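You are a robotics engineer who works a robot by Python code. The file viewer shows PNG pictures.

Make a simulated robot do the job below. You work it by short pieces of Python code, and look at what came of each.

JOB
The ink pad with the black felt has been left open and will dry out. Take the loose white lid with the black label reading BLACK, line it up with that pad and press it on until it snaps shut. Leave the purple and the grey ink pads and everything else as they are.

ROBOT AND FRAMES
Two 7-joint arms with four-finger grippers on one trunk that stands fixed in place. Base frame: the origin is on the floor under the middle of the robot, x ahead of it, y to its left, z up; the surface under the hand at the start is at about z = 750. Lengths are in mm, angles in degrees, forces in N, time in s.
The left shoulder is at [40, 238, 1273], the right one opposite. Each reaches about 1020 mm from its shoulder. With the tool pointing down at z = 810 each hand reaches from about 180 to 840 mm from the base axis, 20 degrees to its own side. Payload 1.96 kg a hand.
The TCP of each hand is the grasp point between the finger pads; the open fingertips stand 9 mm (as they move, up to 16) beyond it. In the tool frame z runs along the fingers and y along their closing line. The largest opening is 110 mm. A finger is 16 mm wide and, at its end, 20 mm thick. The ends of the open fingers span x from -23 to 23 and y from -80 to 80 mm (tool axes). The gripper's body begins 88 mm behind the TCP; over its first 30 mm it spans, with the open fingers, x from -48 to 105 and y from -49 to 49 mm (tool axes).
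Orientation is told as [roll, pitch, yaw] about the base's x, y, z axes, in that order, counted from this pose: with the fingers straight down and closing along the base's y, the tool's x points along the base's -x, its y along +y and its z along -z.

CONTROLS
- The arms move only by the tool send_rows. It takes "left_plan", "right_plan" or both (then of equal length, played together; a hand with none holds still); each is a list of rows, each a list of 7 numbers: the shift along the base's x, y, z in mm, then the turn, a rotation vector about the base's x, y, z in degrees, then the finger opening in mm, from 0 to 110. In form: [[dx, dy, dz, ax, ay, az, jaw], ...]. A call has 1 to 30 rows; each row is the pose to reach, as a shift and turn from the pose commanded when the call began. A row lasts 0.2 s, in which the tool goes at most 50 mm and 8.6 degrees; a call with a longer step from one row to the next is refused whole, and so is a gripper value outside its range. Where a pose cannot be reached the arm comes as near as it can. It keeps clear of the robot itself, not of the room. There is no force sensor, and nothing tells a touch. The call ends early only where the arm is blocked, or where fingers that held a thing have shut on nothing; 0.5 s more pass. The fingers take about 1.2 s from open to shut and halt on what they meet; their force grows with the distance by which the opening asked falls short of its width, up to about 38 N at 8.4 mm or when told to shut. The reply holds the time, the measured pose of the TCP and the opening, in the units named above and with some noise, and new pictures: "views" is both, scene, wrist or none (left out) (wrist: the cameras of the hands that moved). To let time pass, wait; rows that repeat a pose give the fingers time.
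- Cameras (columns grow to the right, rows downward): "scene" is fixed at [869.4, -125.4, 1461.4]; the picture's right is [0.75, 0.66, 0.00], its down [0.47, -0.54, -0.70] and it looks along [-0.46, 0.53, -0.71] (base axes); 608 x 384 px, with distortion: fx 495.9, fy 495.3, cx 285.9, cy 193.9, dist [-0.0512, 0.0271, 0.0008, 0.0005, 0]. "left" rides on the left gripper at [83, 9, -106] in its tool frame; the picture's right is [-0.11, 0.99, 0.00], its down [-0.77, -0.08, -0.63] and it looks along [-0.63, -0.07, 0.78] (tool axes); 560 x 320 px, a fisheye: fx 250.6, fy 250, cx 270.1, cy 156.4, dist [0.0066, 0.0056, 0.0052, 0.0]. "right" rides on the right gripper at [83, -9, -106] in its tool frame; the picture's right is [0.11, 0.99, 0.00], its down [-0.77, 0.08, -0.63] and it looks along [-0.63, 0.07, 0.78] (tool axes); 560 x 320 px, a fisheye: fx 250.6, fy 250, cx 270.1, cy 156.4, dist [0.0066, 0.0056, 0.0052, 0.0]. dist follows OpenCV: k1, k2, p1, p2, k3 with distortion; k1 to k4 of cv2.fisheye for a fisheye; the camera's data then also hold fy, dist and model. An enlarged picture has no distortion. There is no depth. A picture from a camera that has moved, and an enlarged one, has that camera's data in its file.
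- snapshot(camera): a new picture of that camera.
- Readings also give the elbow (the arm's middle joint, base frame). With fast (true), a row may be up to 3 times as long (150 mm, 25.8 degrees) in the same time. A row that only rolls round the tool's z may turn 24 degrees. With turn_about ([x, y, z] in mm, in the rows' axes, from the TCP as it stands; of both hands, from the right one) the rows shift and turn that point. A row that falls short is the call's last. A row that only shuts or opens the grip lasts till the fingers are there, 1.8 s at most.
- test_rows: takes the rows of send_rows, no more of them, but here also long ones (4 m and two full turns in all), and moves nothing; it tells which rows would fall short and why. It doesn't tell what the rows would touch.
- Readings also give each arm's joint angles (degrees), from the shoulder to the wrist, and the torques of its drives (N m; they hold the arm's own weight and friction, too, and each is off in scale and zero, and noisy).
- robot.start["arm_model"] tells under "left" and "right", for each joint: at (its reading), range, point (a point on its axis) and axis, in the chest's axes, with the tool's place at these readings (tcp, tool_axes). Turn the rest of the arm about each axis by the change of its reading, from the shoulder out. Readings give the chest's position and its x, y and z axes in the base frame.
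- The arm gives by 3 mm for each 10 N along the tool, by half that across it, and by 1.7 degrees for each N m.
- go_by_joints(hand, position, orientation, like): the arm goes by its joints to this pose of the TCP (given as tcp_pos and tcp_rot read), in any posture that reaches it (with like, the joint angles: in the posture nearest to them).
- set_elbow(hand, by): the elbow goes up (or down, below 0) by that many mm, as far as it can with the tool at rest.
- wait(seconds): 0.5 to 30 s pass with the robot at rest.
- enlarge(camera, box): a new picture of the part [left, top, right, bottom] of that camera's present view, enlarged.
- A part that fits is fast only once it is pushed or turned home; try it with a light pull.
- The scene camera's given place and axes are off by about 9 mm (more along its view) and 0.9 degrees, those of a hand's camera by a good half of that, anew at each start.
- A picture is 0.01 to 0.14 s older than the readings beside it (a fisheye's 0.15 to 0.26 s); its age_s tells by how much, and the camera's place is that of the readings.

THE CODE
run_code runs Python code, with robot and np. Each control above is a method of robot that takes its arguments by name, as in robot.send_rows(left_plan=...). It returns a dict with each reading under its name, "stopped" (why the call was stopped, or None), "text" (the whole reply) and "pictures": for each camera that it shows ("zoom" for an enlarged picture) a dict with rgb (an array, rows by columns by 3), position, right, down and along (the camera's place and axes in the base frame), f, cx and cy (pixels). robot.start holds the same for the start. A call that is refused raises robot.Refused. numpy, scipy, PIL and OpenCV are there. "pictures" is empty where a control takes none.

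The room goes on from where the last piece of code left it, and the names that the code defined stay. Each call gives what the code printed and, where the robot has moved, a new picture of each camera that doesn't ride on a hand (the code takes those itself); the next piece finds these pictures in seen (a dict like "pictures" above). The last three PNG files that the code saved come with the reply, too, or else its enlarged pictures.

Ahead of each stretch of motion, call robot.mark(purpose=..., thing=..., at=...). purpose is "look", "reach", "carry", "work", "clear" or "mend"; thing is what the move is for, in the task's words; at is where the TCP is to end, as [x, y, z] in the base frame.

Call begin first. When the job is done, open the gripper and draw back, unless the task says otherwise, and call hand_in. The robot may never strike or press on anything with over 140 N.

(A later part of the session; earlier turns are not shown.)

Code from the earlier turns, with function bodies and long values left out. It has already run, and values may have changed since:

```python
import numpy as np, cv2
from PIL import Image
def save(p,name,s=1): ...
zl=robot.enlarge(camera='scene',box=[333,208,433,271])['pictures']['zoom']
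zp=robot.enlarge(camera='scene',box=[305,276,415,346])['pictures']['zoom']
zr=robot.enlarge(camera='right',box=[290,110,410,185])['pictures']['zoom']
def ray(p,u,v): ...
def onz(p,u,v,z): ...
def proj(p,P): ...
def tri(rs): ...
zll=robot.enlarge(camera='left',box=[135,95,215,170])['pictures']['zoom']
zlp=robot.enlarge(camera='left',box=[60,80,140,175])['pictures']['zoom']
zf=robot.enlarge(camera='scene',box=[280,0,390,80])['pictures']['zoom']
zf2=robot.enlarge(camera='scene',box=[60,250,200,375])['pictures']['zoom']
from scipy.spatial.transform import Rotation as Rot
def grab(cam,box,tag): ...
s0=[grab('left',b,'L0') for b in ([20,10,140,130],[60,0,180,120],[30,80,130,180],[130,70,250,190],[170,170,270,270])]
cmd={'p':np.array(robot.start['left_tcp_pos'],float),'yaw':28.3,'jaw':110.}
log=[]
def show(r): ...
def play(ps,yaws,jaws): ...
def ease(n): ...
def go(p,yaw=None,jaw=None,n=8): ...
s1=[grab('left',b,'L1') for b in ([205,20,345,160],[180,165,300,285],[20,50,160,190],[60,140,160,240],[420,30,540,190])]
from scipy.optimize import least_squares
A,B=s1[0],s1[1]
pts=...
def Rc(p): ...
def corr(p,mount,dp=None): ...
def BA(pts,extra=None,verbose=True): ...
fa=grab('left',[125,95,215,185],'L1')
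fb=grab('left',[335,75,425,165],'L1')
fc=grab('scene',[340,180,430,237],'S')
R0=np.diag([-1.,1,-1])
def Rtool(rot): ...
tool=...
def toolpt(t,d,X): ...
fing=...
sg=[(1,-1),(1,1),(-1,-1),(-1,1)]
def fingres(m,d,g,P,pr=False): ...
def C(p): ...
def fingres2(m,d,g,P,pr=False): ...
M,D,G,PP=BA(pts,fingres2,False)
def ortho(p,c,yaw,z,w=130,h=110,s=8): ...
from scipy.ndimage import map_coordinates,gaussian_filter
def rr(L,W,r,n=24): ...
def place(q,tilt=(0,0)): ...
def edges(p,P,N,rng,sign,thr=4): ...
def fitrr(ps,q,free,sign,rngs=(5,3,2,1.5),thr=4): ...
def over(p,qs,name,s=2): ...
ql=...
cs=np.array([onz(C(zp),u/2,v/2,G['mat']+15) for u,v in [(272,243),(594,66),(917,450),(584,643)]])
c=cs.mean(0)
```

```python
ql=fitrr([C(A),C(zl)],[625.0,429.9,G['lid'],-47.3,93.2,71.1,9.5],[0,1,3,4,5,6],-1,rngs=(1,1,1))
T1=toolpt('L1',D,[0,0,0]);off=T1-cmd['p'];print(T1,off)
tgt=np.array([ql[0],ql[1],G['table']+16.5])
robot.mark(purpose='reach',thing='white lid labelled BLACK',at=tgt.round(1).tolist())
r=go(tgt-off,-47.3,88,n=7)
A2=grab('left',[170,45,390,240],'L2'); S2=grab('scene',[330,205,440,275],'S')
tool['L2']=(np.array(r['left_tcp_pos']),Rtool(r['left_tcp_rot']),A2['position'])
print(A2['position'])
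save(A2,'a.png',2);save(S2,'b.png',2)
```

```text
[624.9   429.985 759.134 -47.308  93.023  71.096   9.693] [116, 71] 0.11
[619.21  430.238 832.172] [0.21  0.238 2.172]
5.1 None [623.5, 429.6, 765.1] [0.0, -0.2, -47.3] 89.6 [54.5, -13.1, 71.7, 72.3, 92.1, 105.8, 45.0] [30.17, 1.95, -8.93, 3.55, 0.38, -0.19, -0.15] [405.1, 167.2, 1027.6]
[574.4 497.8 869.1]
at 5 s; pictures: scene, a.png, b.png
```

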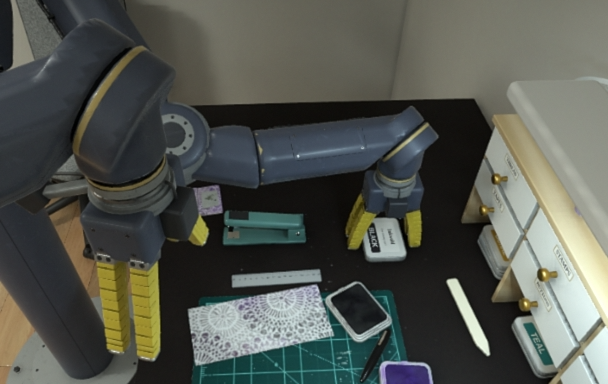

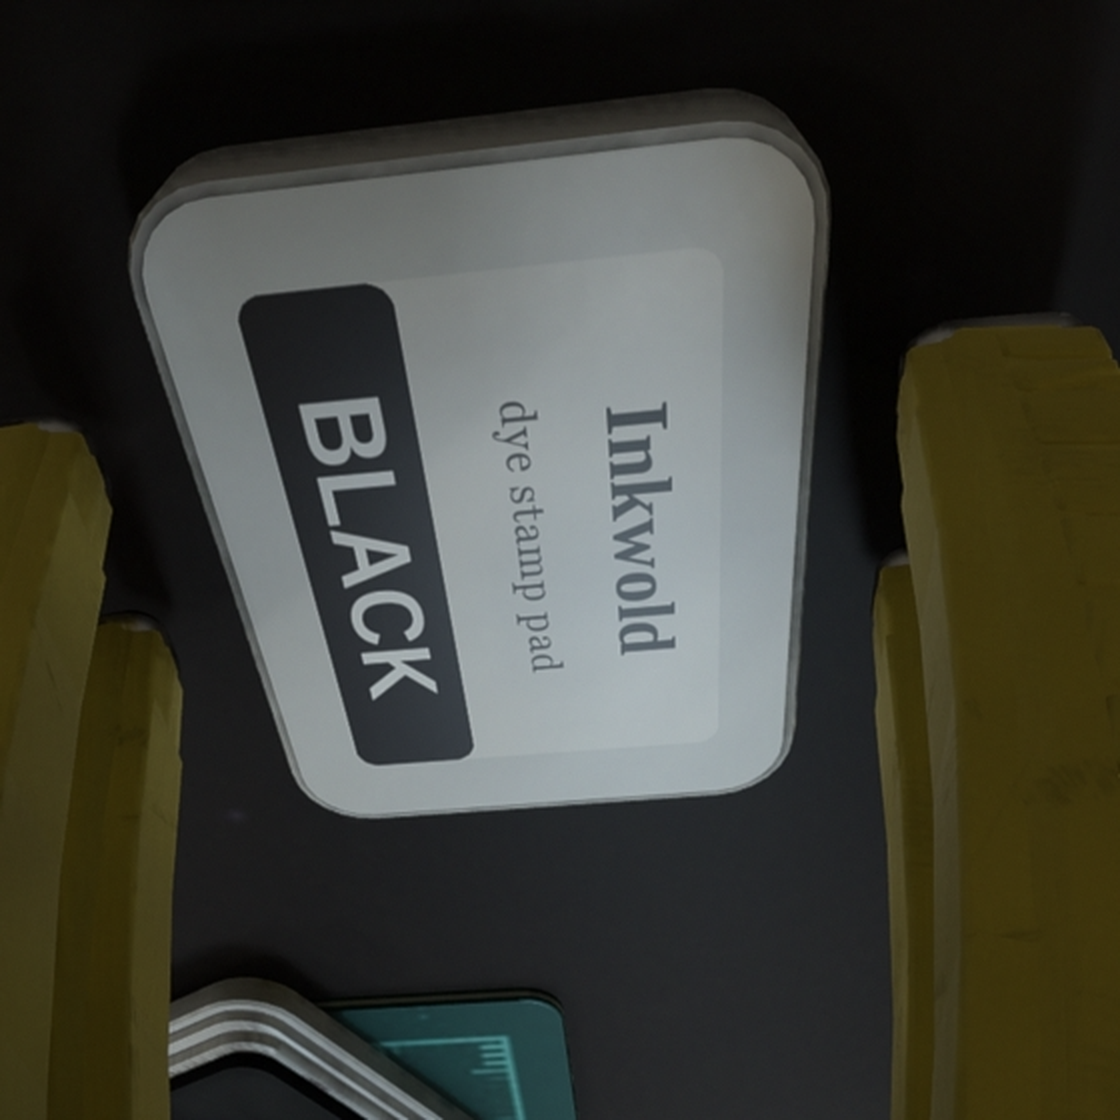

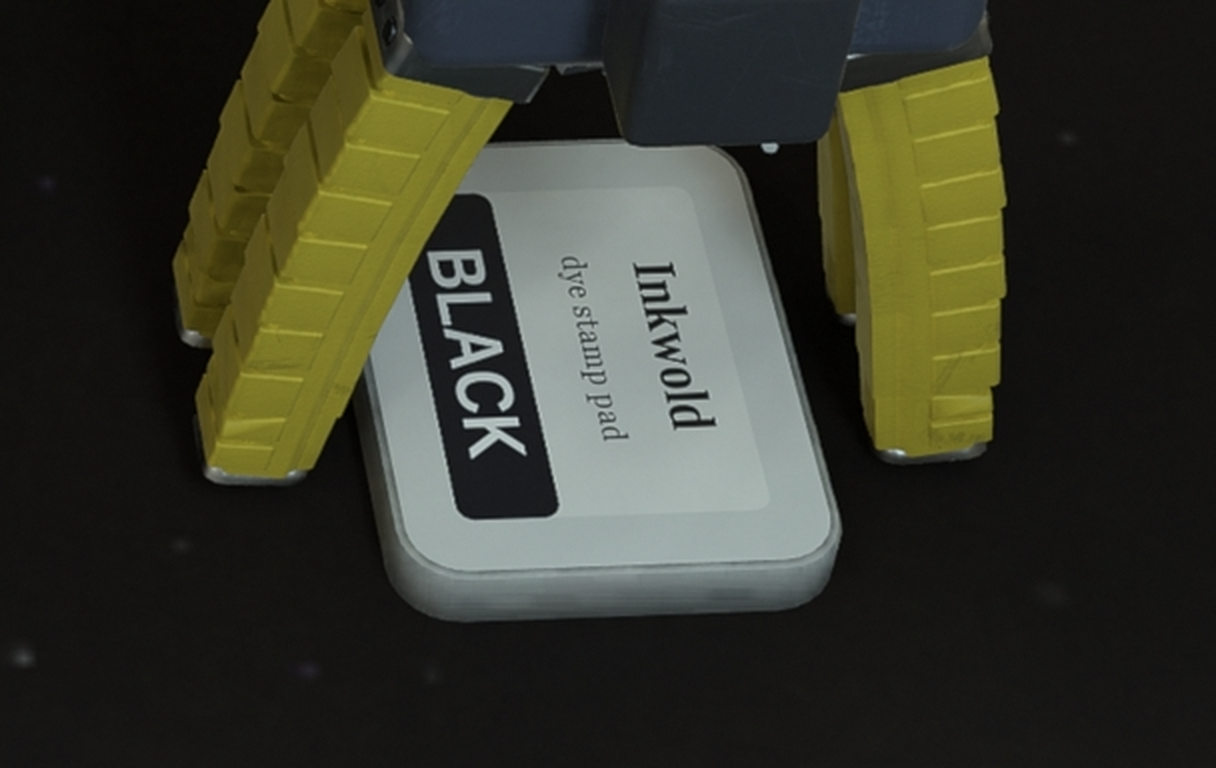

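```python
# calibrated camera in the tool frame (from pose L1)
T1=toolpt('L1',D,[0,0,0]);R1=np.stack([toolpt('L1',D,e)-T1 for e in np.eye(3)],1)
cA=C(A);camT=R1.T@(cA['position']-T1);camR=R1.T@Rc(cA);print(camT)
def H(p,T=(0,0,0),R=R0):
    q=dict(p);Q=R@camR;q.update(position=np.array(T)+R@camT,right=Q[:,0],down=Q[:,1],along=Q[:,2]);return q
# lid template from picture A, and a direct fit of the lid's pose to any picture
Ls=5
tmpl=ortho(cA,ql[:2],ql[3],ql[2],w=76,h=58,s=Ls).astype(float).mean(2)
tX,tY=np.meshgrid((np.arange(76*Ls)-76*Ls/2)/Ls,-(np.arange(58*Ls)-58*Ls/2)/Ls)
def lidR(x): return (Rot.from_euler('z',x[3],degrees=True)*Rot.from_euler('xy',x[4:6],degrees=True)).as_matrix()
def fitlid(p,x0,free=(0,1,2,3,4,5),mask=None,sigs=(2,.8,.3)):
    g=p['rgb'].astype(float).mean(2);x=np.array(x0,float);free=list(free)
    P=np.c_[tX.ravel(),tY.ravel(),0*tX.ravel()]
    mk=np.ones(tX.shape,bool) if mask is None else mask
    for sg_ in sigs:
        def nm(a):
            a=gaussian_filter(a,sg_*Ls);a=a-gaussian_filter(a,sg_*Ls*3+3);return a/np.sqrt(gaussian_filter(a*a,25)+4)
        t=nm(tmpl)
        def res(y):
            xx=x.copy();xx[free]=y;uv=proj(p,P@lidR(xx).T+xx[:3])
            a=map_coordinates(g,[uv[:,1],uv[:,0]],order=1,mode='nearest').reshape(tX.shape)
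            return (nm(a)-t)[mk][::3]
        def jac(y):
            return np.stack([(res(y+e*.03)-res(y-e*.03))/.06 for e in np.eye(len(y))],1)
        s=least_squares(res,x[free],jac,loss='soft_l1',f_scale=.3,max_nfev=12);x[free]=s.x
    print(x,np.sqrt(np.mean(s.fun**2)).round(3));return x
x2=fitlid(H(A2),[0,0,-5,0,0,0])
def lidpts(x,L=93.0,W=71.1,r=9.7,dz=0): return (rr(L,W,r)[0]+[0,0,dz])@lidR(x).T+x[:3]
over(H(A2),[lidpts(x2),lidpts(x2,95.6,73.7,11,-11.5)],'a.png')
```

```text
[  78.063    9.599 -107.095]
[ 0.271  0.697 -9.289  0.129 -0.045  0.154] 0.082
at 5 s; pictures: a.png
```

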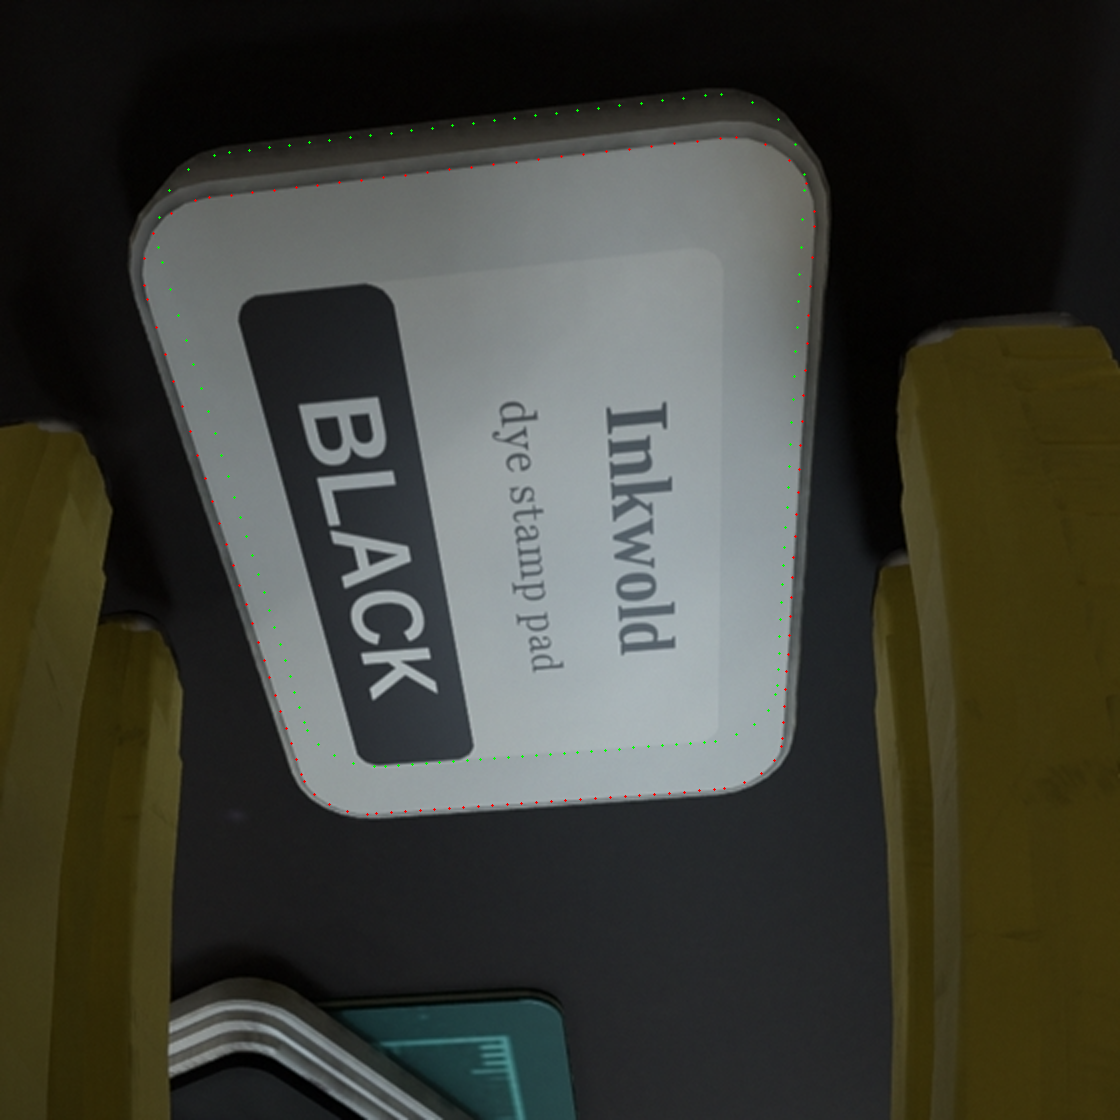

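```python
print(A2['age_s'])
A2=grab('left',[170,45,390,240],'L2');print(A2['position'],A2['age_s'])
x2=fitlid(H(A2),[0,0,-6,0,0,0])
over(H(A2),[lidpts(x2),lidpts(x2,96,74,11,-11.5)],'a.png')
```

```text
0.229
[574.4 497.8 869.1] 0.229
[ 0.271  0.696 -9.288  0.131 -0.038  0.149] 0.083
at 5 s; pictures: a.png
```

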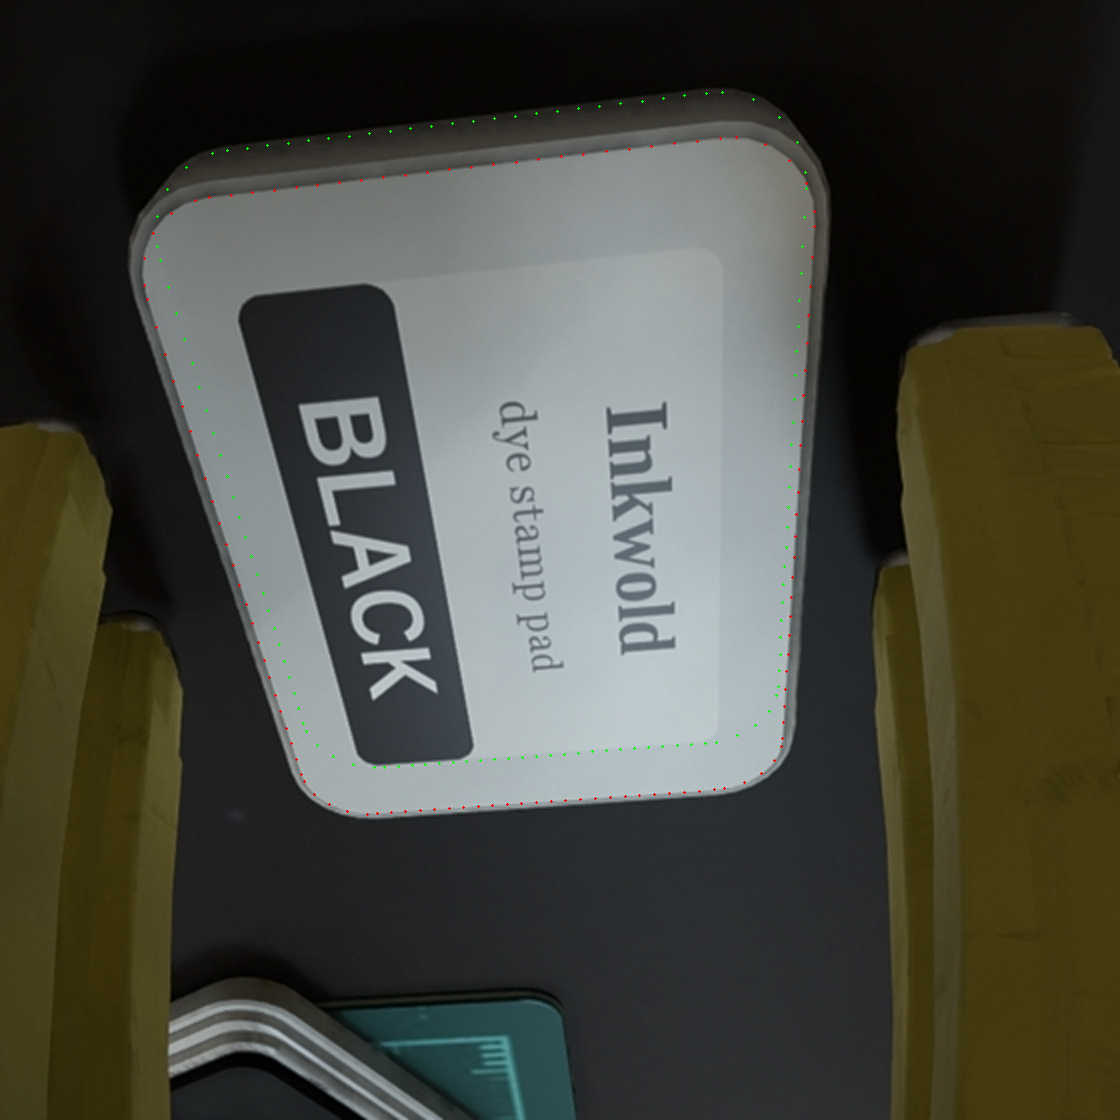

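```python
r=robot.wait(seconds=0.5);show(r)
A2=grab('left',[170,45,390,240],'L2');print(A2['position'],A2['age_s'])
S2=grab('scene',[330,205,440,275],'S')
tool['L2']=(np.array(r['left_tcp_pos']),Rtool(r['left_tcp_rot']),A2['position'])
x2=fitlid(H(A2),[0,0,-6,0,0,0])
B2=grab('left',[200,200,310,300],'L2')
over(H(A2),[lidpts(x2),lidpts(x2,96,74,11,-11.5)],'a.png');save(S2,'b.png',2);save(B2,'c.png',2)
```

```text
5.6 None [623.6, 429.6, 765.0] [0.0, -0.1, -47.3] 89.6 [54.5, -13.1, 71.6, 72.2, 92.1, 105.7, 45.1] [30.83, 0.21, -8.43, 5.31, 0.33, -0.1, -0.19] [405.4, 168.5, 1025.8]
[574.6 497.8 869.1] 0.206
[ 0.163 -0.702 -4.773  0.145 -0.21   0.076] 0.084
at 6 s; pictures: scene, a.png, b.png, c.png
```

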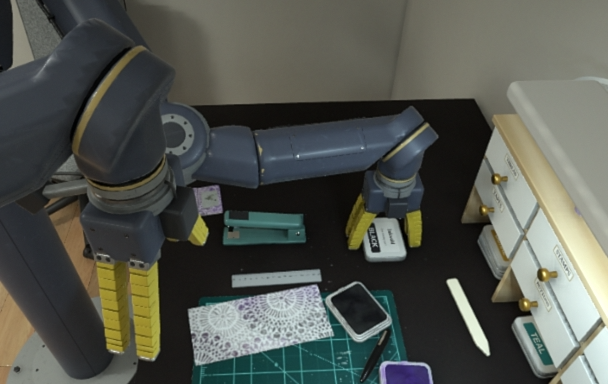

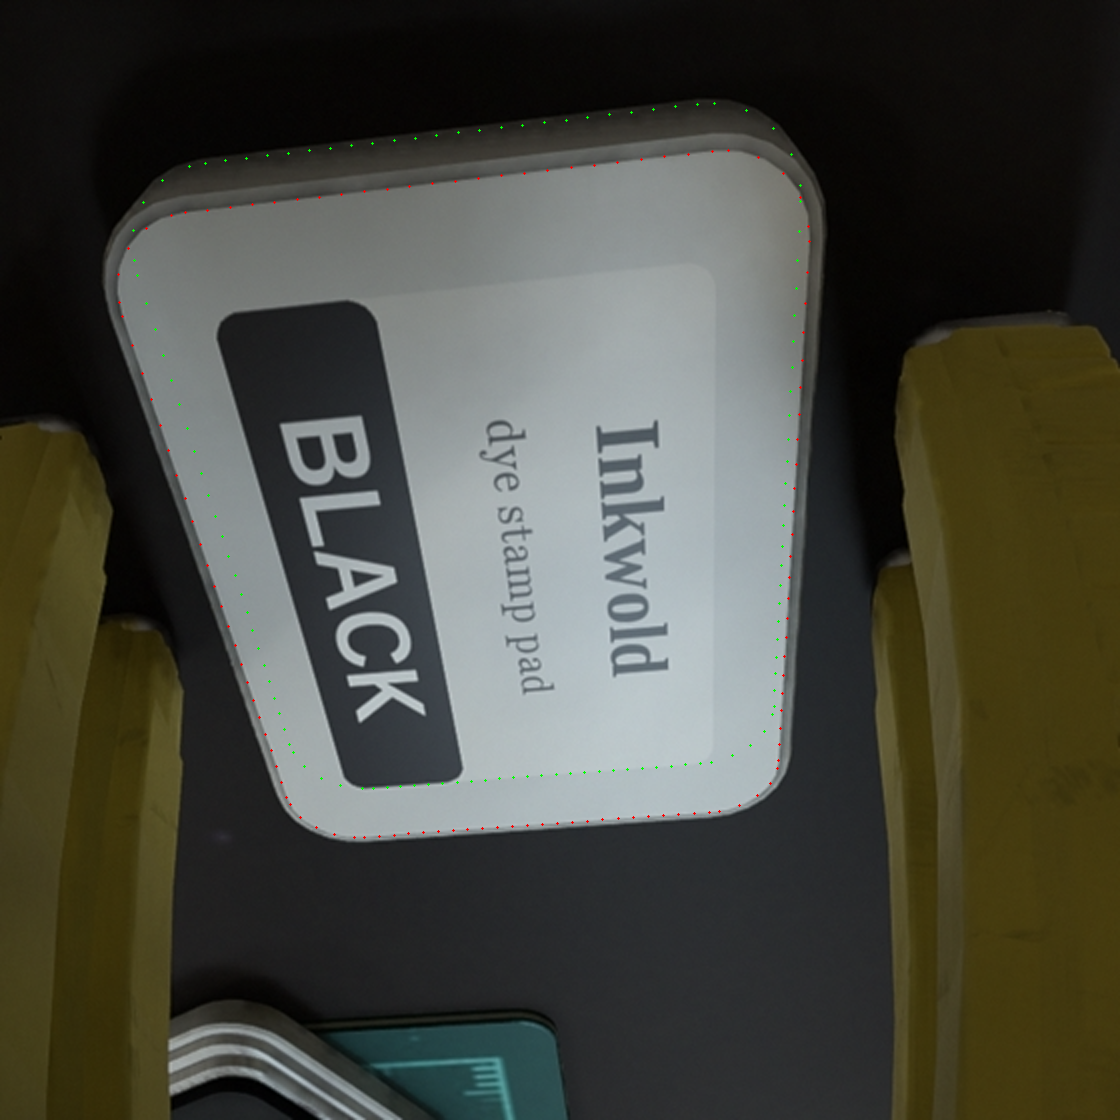

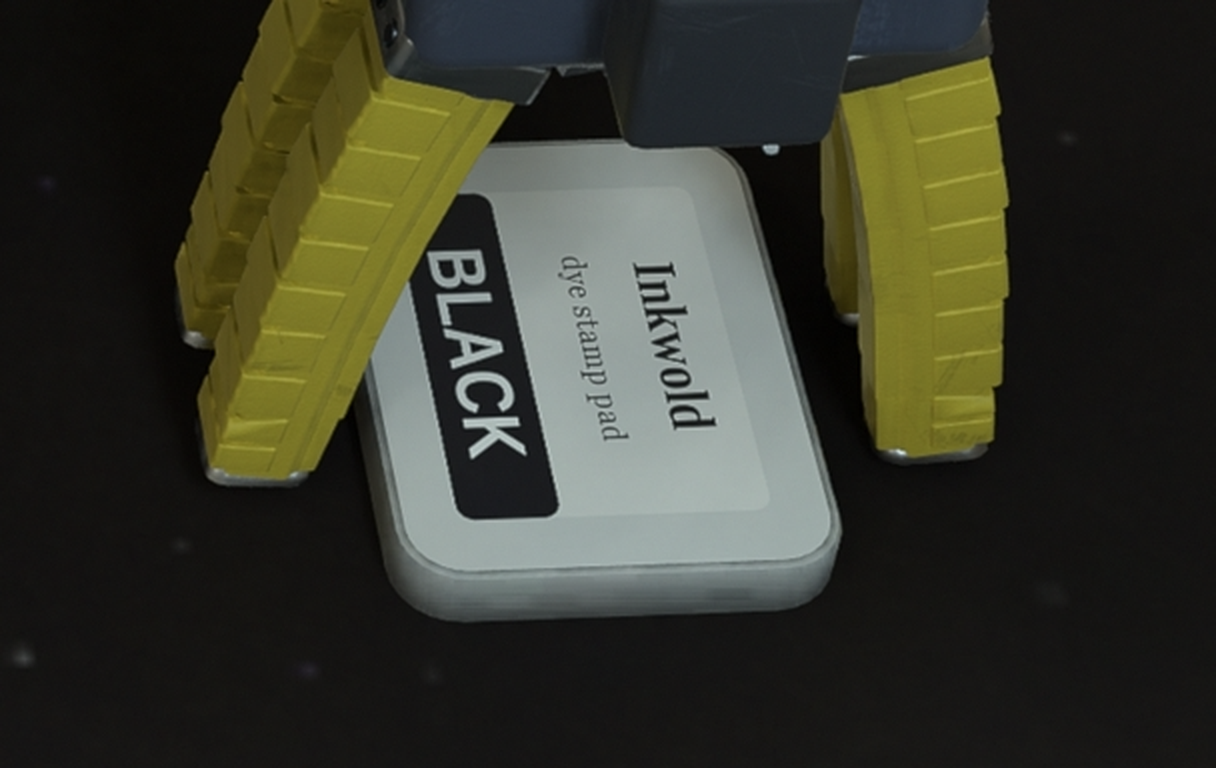

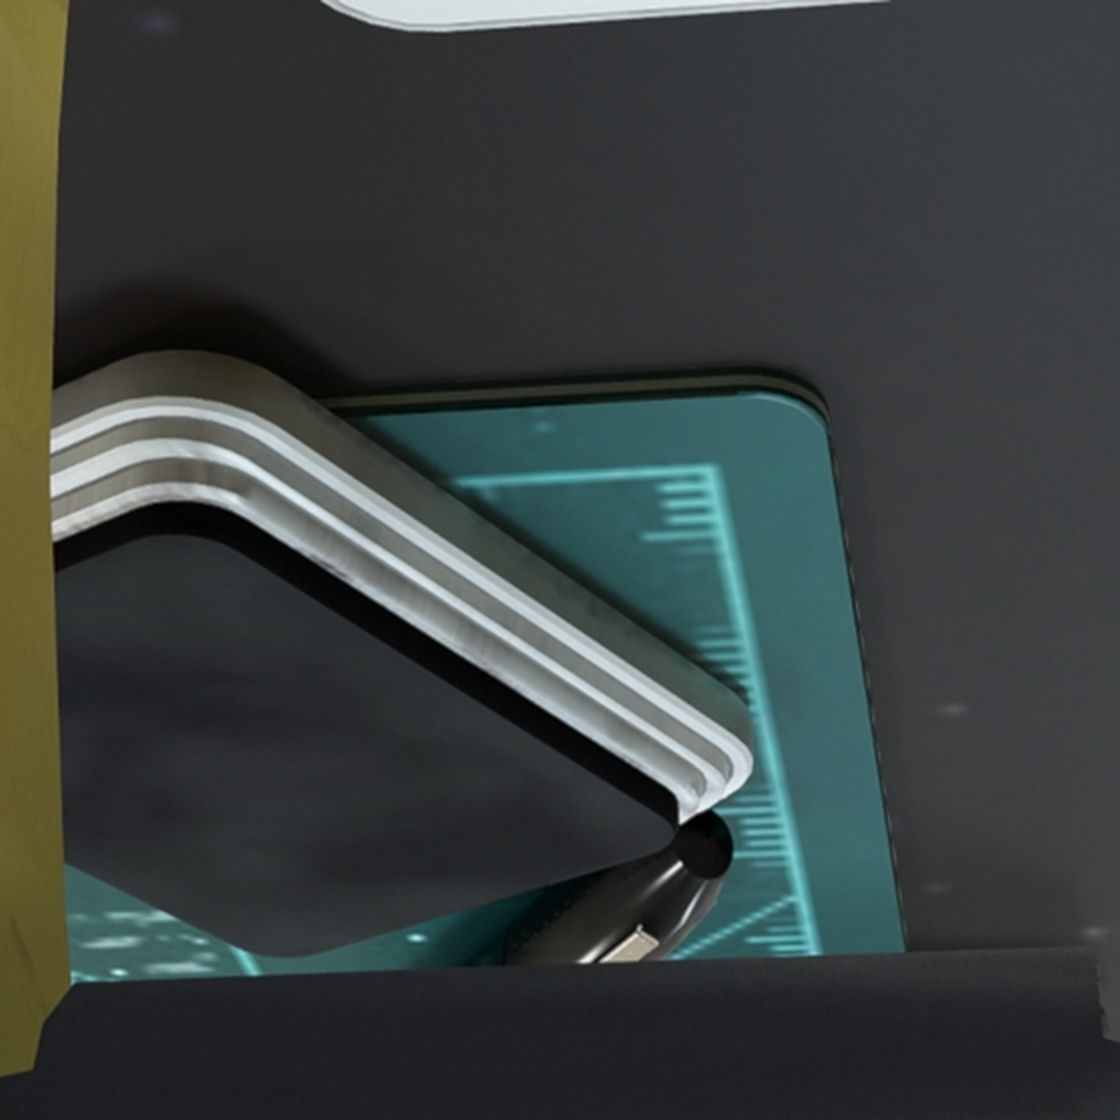

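```python
robot.mark(purpose='reach',thing='white lid labelled BLACK',at=tgt.round(1).tolist())
r=play([cmd['p']],[cmd['yaw']],[56])
A3=grab('left',[170,45,390,240],'L3');S3=grab('scene',[330,205,440,275],'S')
x3=fitlid(H(A3),x2)
over(H(A3),[lidpts(x3),lidpts(x3,96,74,11,-11.5)],'a.png');save(S3,'b.png',2)
```

```text
6.8 None [624.0, 430.4, 765.6] [0.0, -0.1, -47.3] 73.2 [54.6, -13.1, 71.6, 72.3, 91.9, 105.9, 44.9] [28.63, 0.78, -7.49, 3.77, 0.59, -0.39, -0.23] [404.9, 166.8, 1029.3]
[ 0.32  -0.236 -6.572  0.057 -0.202 -0.045] 0.093
at 7 s; pictures: scene, a.png, b.png
```

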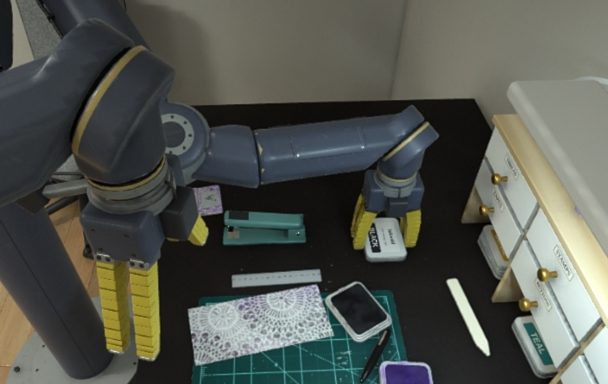

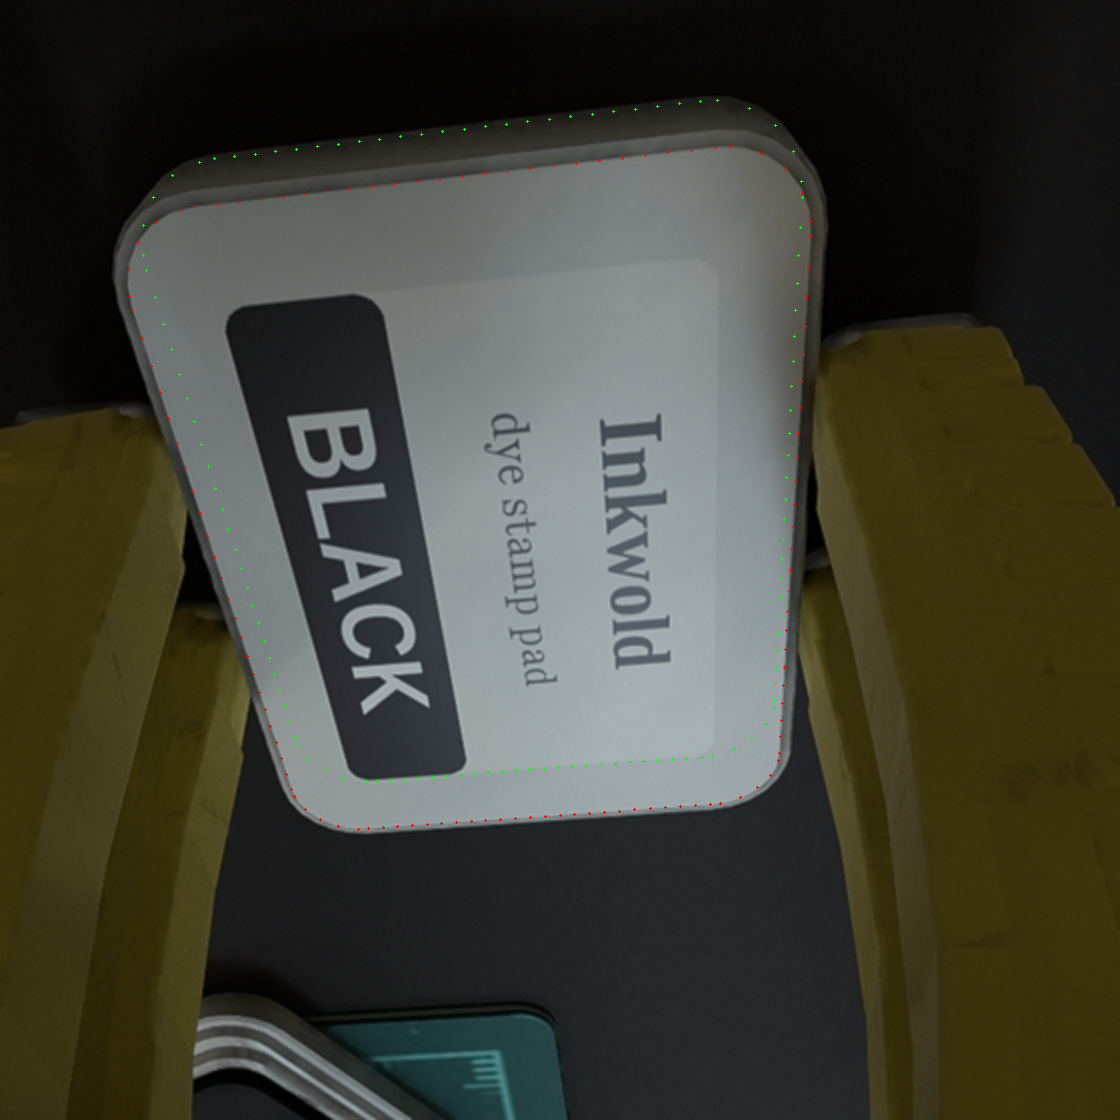

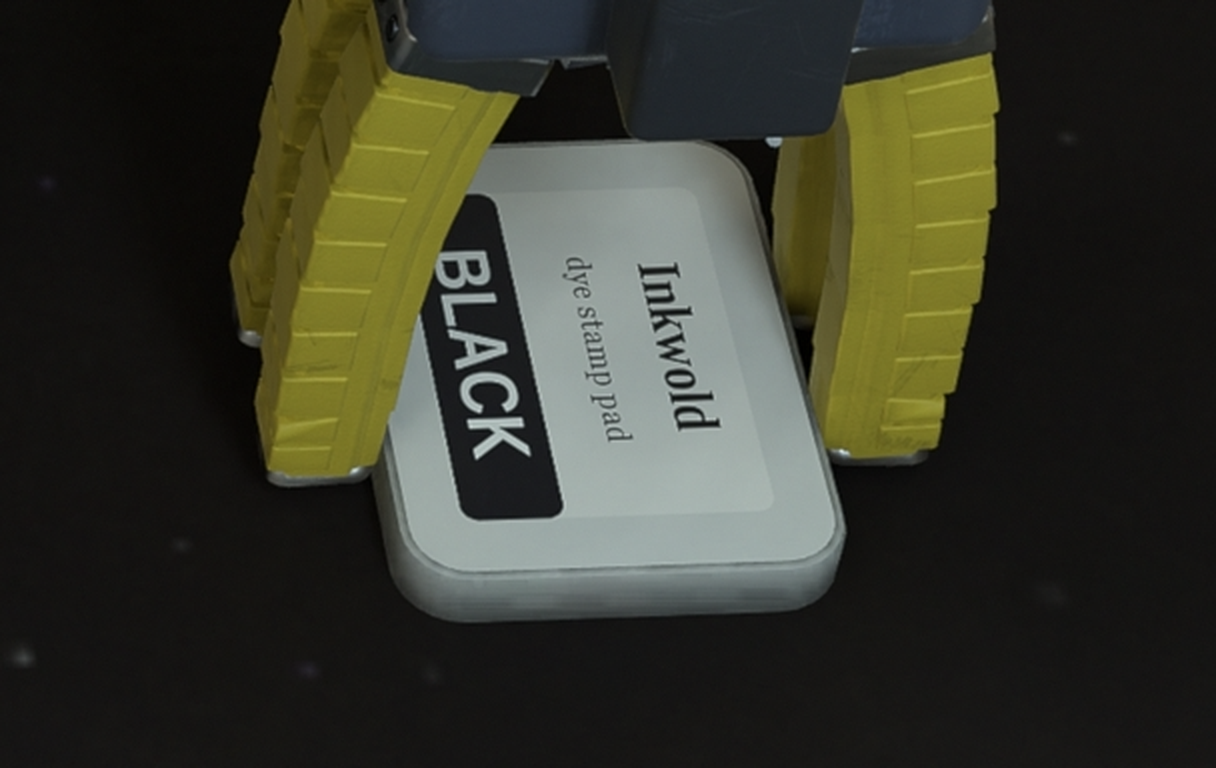

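```python
Zp,Zr,Zl,Zb=C(zp),C(zr),C(zlp),C(B)
# flange top rim (bright to darker going outward), step 2, step 3, felt
qf=fitrr([Zp,Zr,Zl,Zb],[679.1,271.9,G['mat']+5.5,-18.4,96,74,11],[0,1,2,3,4,5,6],-1,rngs=(2.5,2,1.5,1),thr=8)
q2=fitrr([Zp,Zr,Zl,Zb],[qf[0],qf[1],G['mat']+9,qf[3],91,69,9],[0,1,2,3,4,5,6],-1,rngs=(2.5,2,1.5,1),thr=8)
q3=fitrr([Zp,Zr,Zl,Zb],[qf[0],qf[1],G['mat']+12,qf[3],86,66,8],[0,1,2,3,4,5,6],-1,rngs=(2.5,2,1.5,1),thr=8)
q4=fitrr([Zp,Zr,Zl,Zb],[qf[0],qf[1],G['mat']+15,qf[3],79.5,61.5,7],[0,1,2,3,4,5,6],1,rngs=(2,1.5,1),thr=4)
over(Zp,[qf,q2,q3,q4],'a.png');over(Zl,[qf,q2,q3,q4],'b.png');over(Zb,[qf,q2,q3,q4],'c.png')
```

```text
[678.959 271.726 757.087 -18.588  97.051  75.066  11.668] [112, 70, 87, 46] 0.19
[678.888 271.717 759.314 -18.564  90.795  68.754   8.434] [57, 62, 61, 39] 0.19
[679.209 271.518 762.399 -18.507  86.362  66.08    8.502] [36, 12, 75, 48] 0.14
[679.043 271.635 764.882 -18.583  80.161  62.232   6.85 ] [61, 66, 48, 46] 0.09
at 7 s; pictures: a.png, b.png, c.png
```

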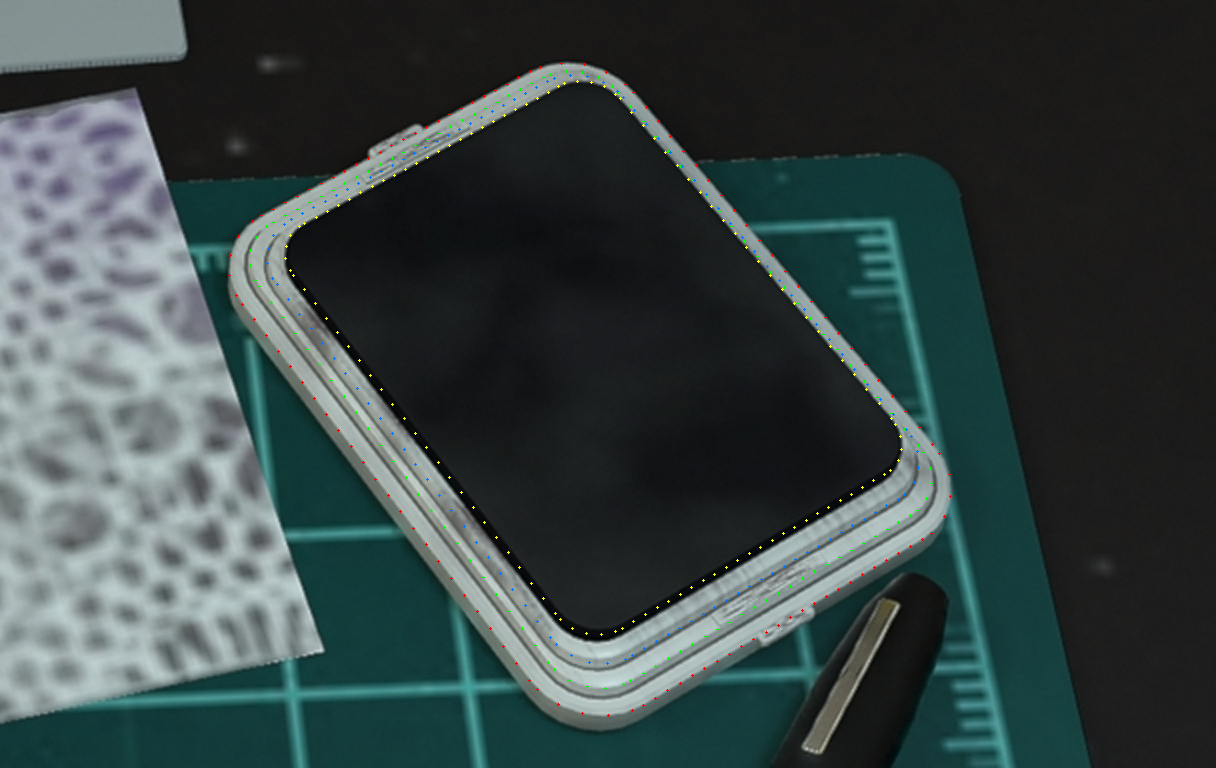

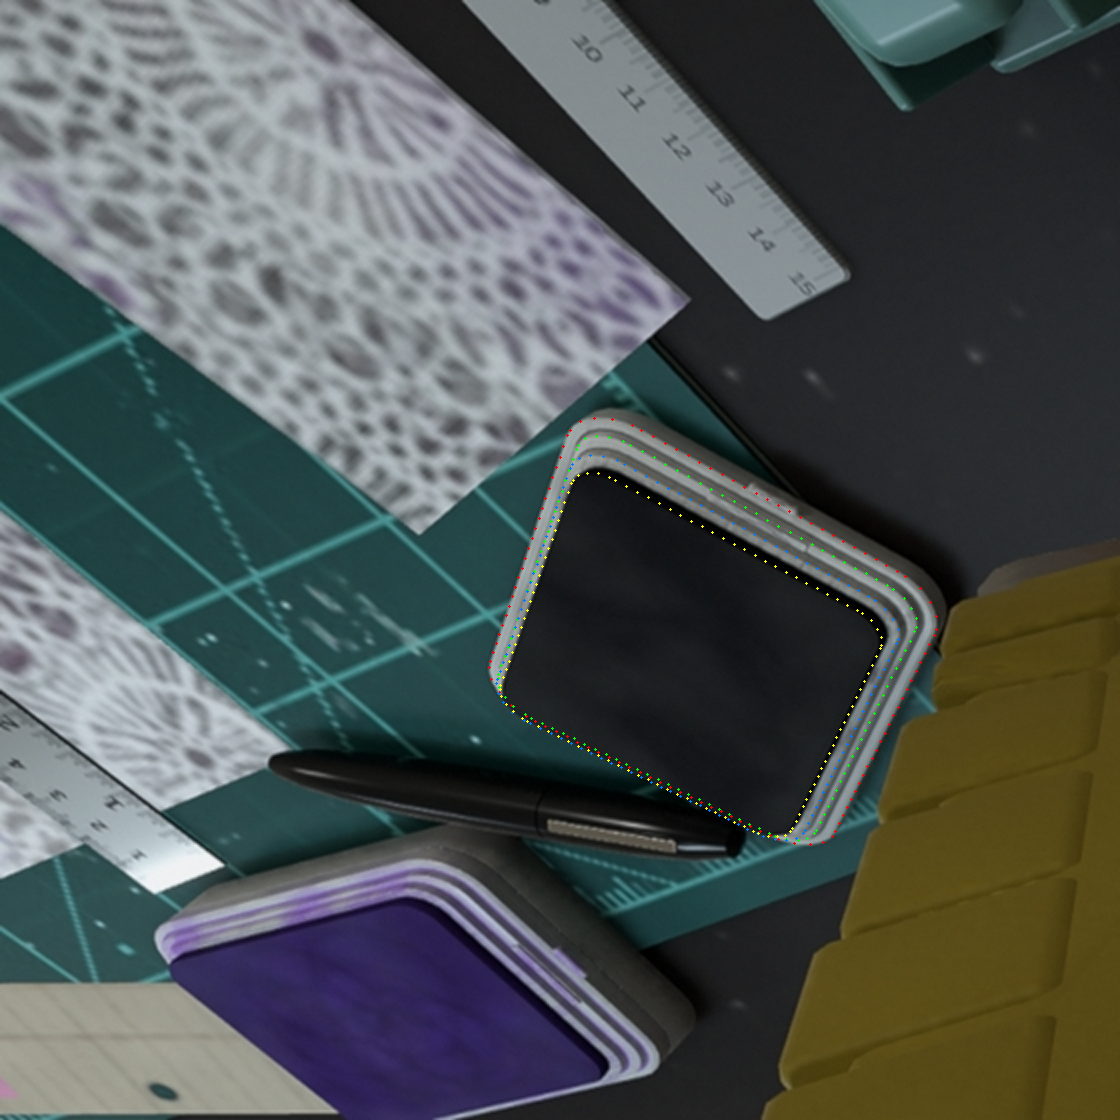

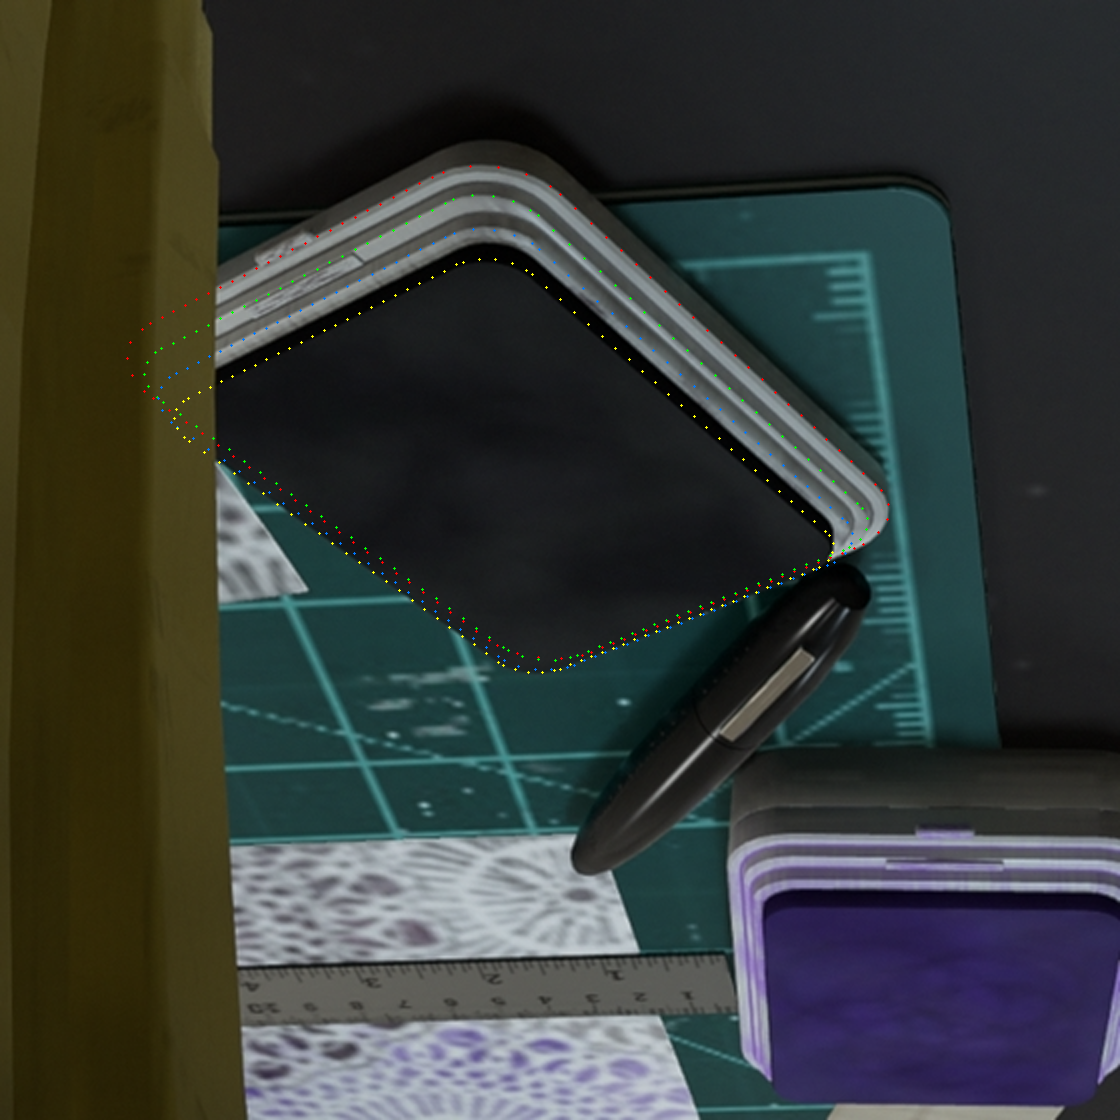

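```python
hov=np.array([679.0,271.7,797.])
a=cmd['p'].copy();d=hov-off
b=a+[0,0,65];c=d+[0,0,35]
s=ease(14)
ps=[(1-t)**3*a+3*(1-t)**2*t*b+3*(1-t)*t*t*c+t**3*d for t in s]
yw=[-47.3+(-18.6+47.3)*(t*t*(3-2*t)) for t in s]
print(np.array(ps).round(0))
robot.mark(purpose='carry',thing='white lid labelled BLACK',at=hov.tolist())
r=play(ps,yw,[56]*14)
r=robot.wait(seconds=0.5);show(r)
A4=grab('left',[160,20,400,240],'L4');S4=grab('scene',[305,262,425,350],'S');R4=grab('right',[305,110,395,200],'R0')
tool['L4']=(np.array(r['left_tcp_pos']),Rtool(r['left_tcp_rot']),A4['position'])
x4=fitlid(H(A4),x3)
over(corr(A4,M['left']),[qf,q2,q3,q4],'a.png');over(C(S4),[qf,q2],'b.png');over(C(R4),[qf,q2],'c.png')
```

```text
[[625. 430. 765.]
 [625. 428. 772.]
 [627. 424. 782.]
 [630. 414. 794.]
 [636. 397. 804.]
 [643. 375. 811.]
 [652. 351. 816.]
 [660. 326. 817.]
 [668. 304. 815.]
 [673. 288. 811.]
 [677. 278. 806.]
 [678. 273. 800.]
 [679. 272. 796.]
 [679. 271. 795.]]
11.1 None [679.5, 272.3, 795.8] [-0.1, 0.0, -18.8] 72.7 [43.0, -12.7, 29.8, 69.2, 104.1, 129.4, 91.8] [32.28, -2.25, -5.32, 8.35, 0.36, 0.03, -0.18] [359.0, 155.0, 975.7]
11.6 None [679.5, 272.0, 795.7] [-0.1, 0.0, -18.9] 72.1 [43.0, -12.8, 29.8, 69.3, 104.1, 129.4, 91.8] [32.57, -2.19, -5.74, 7.66, 0.31, 0.05, -0.23] [359.0, 155.0, 975.7]
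[ 0.348 -0.214 -6.722  0.073 -0.243  1.368] 0.118
at 12 s; pictures: scene, a.png, b.png, c.png
```

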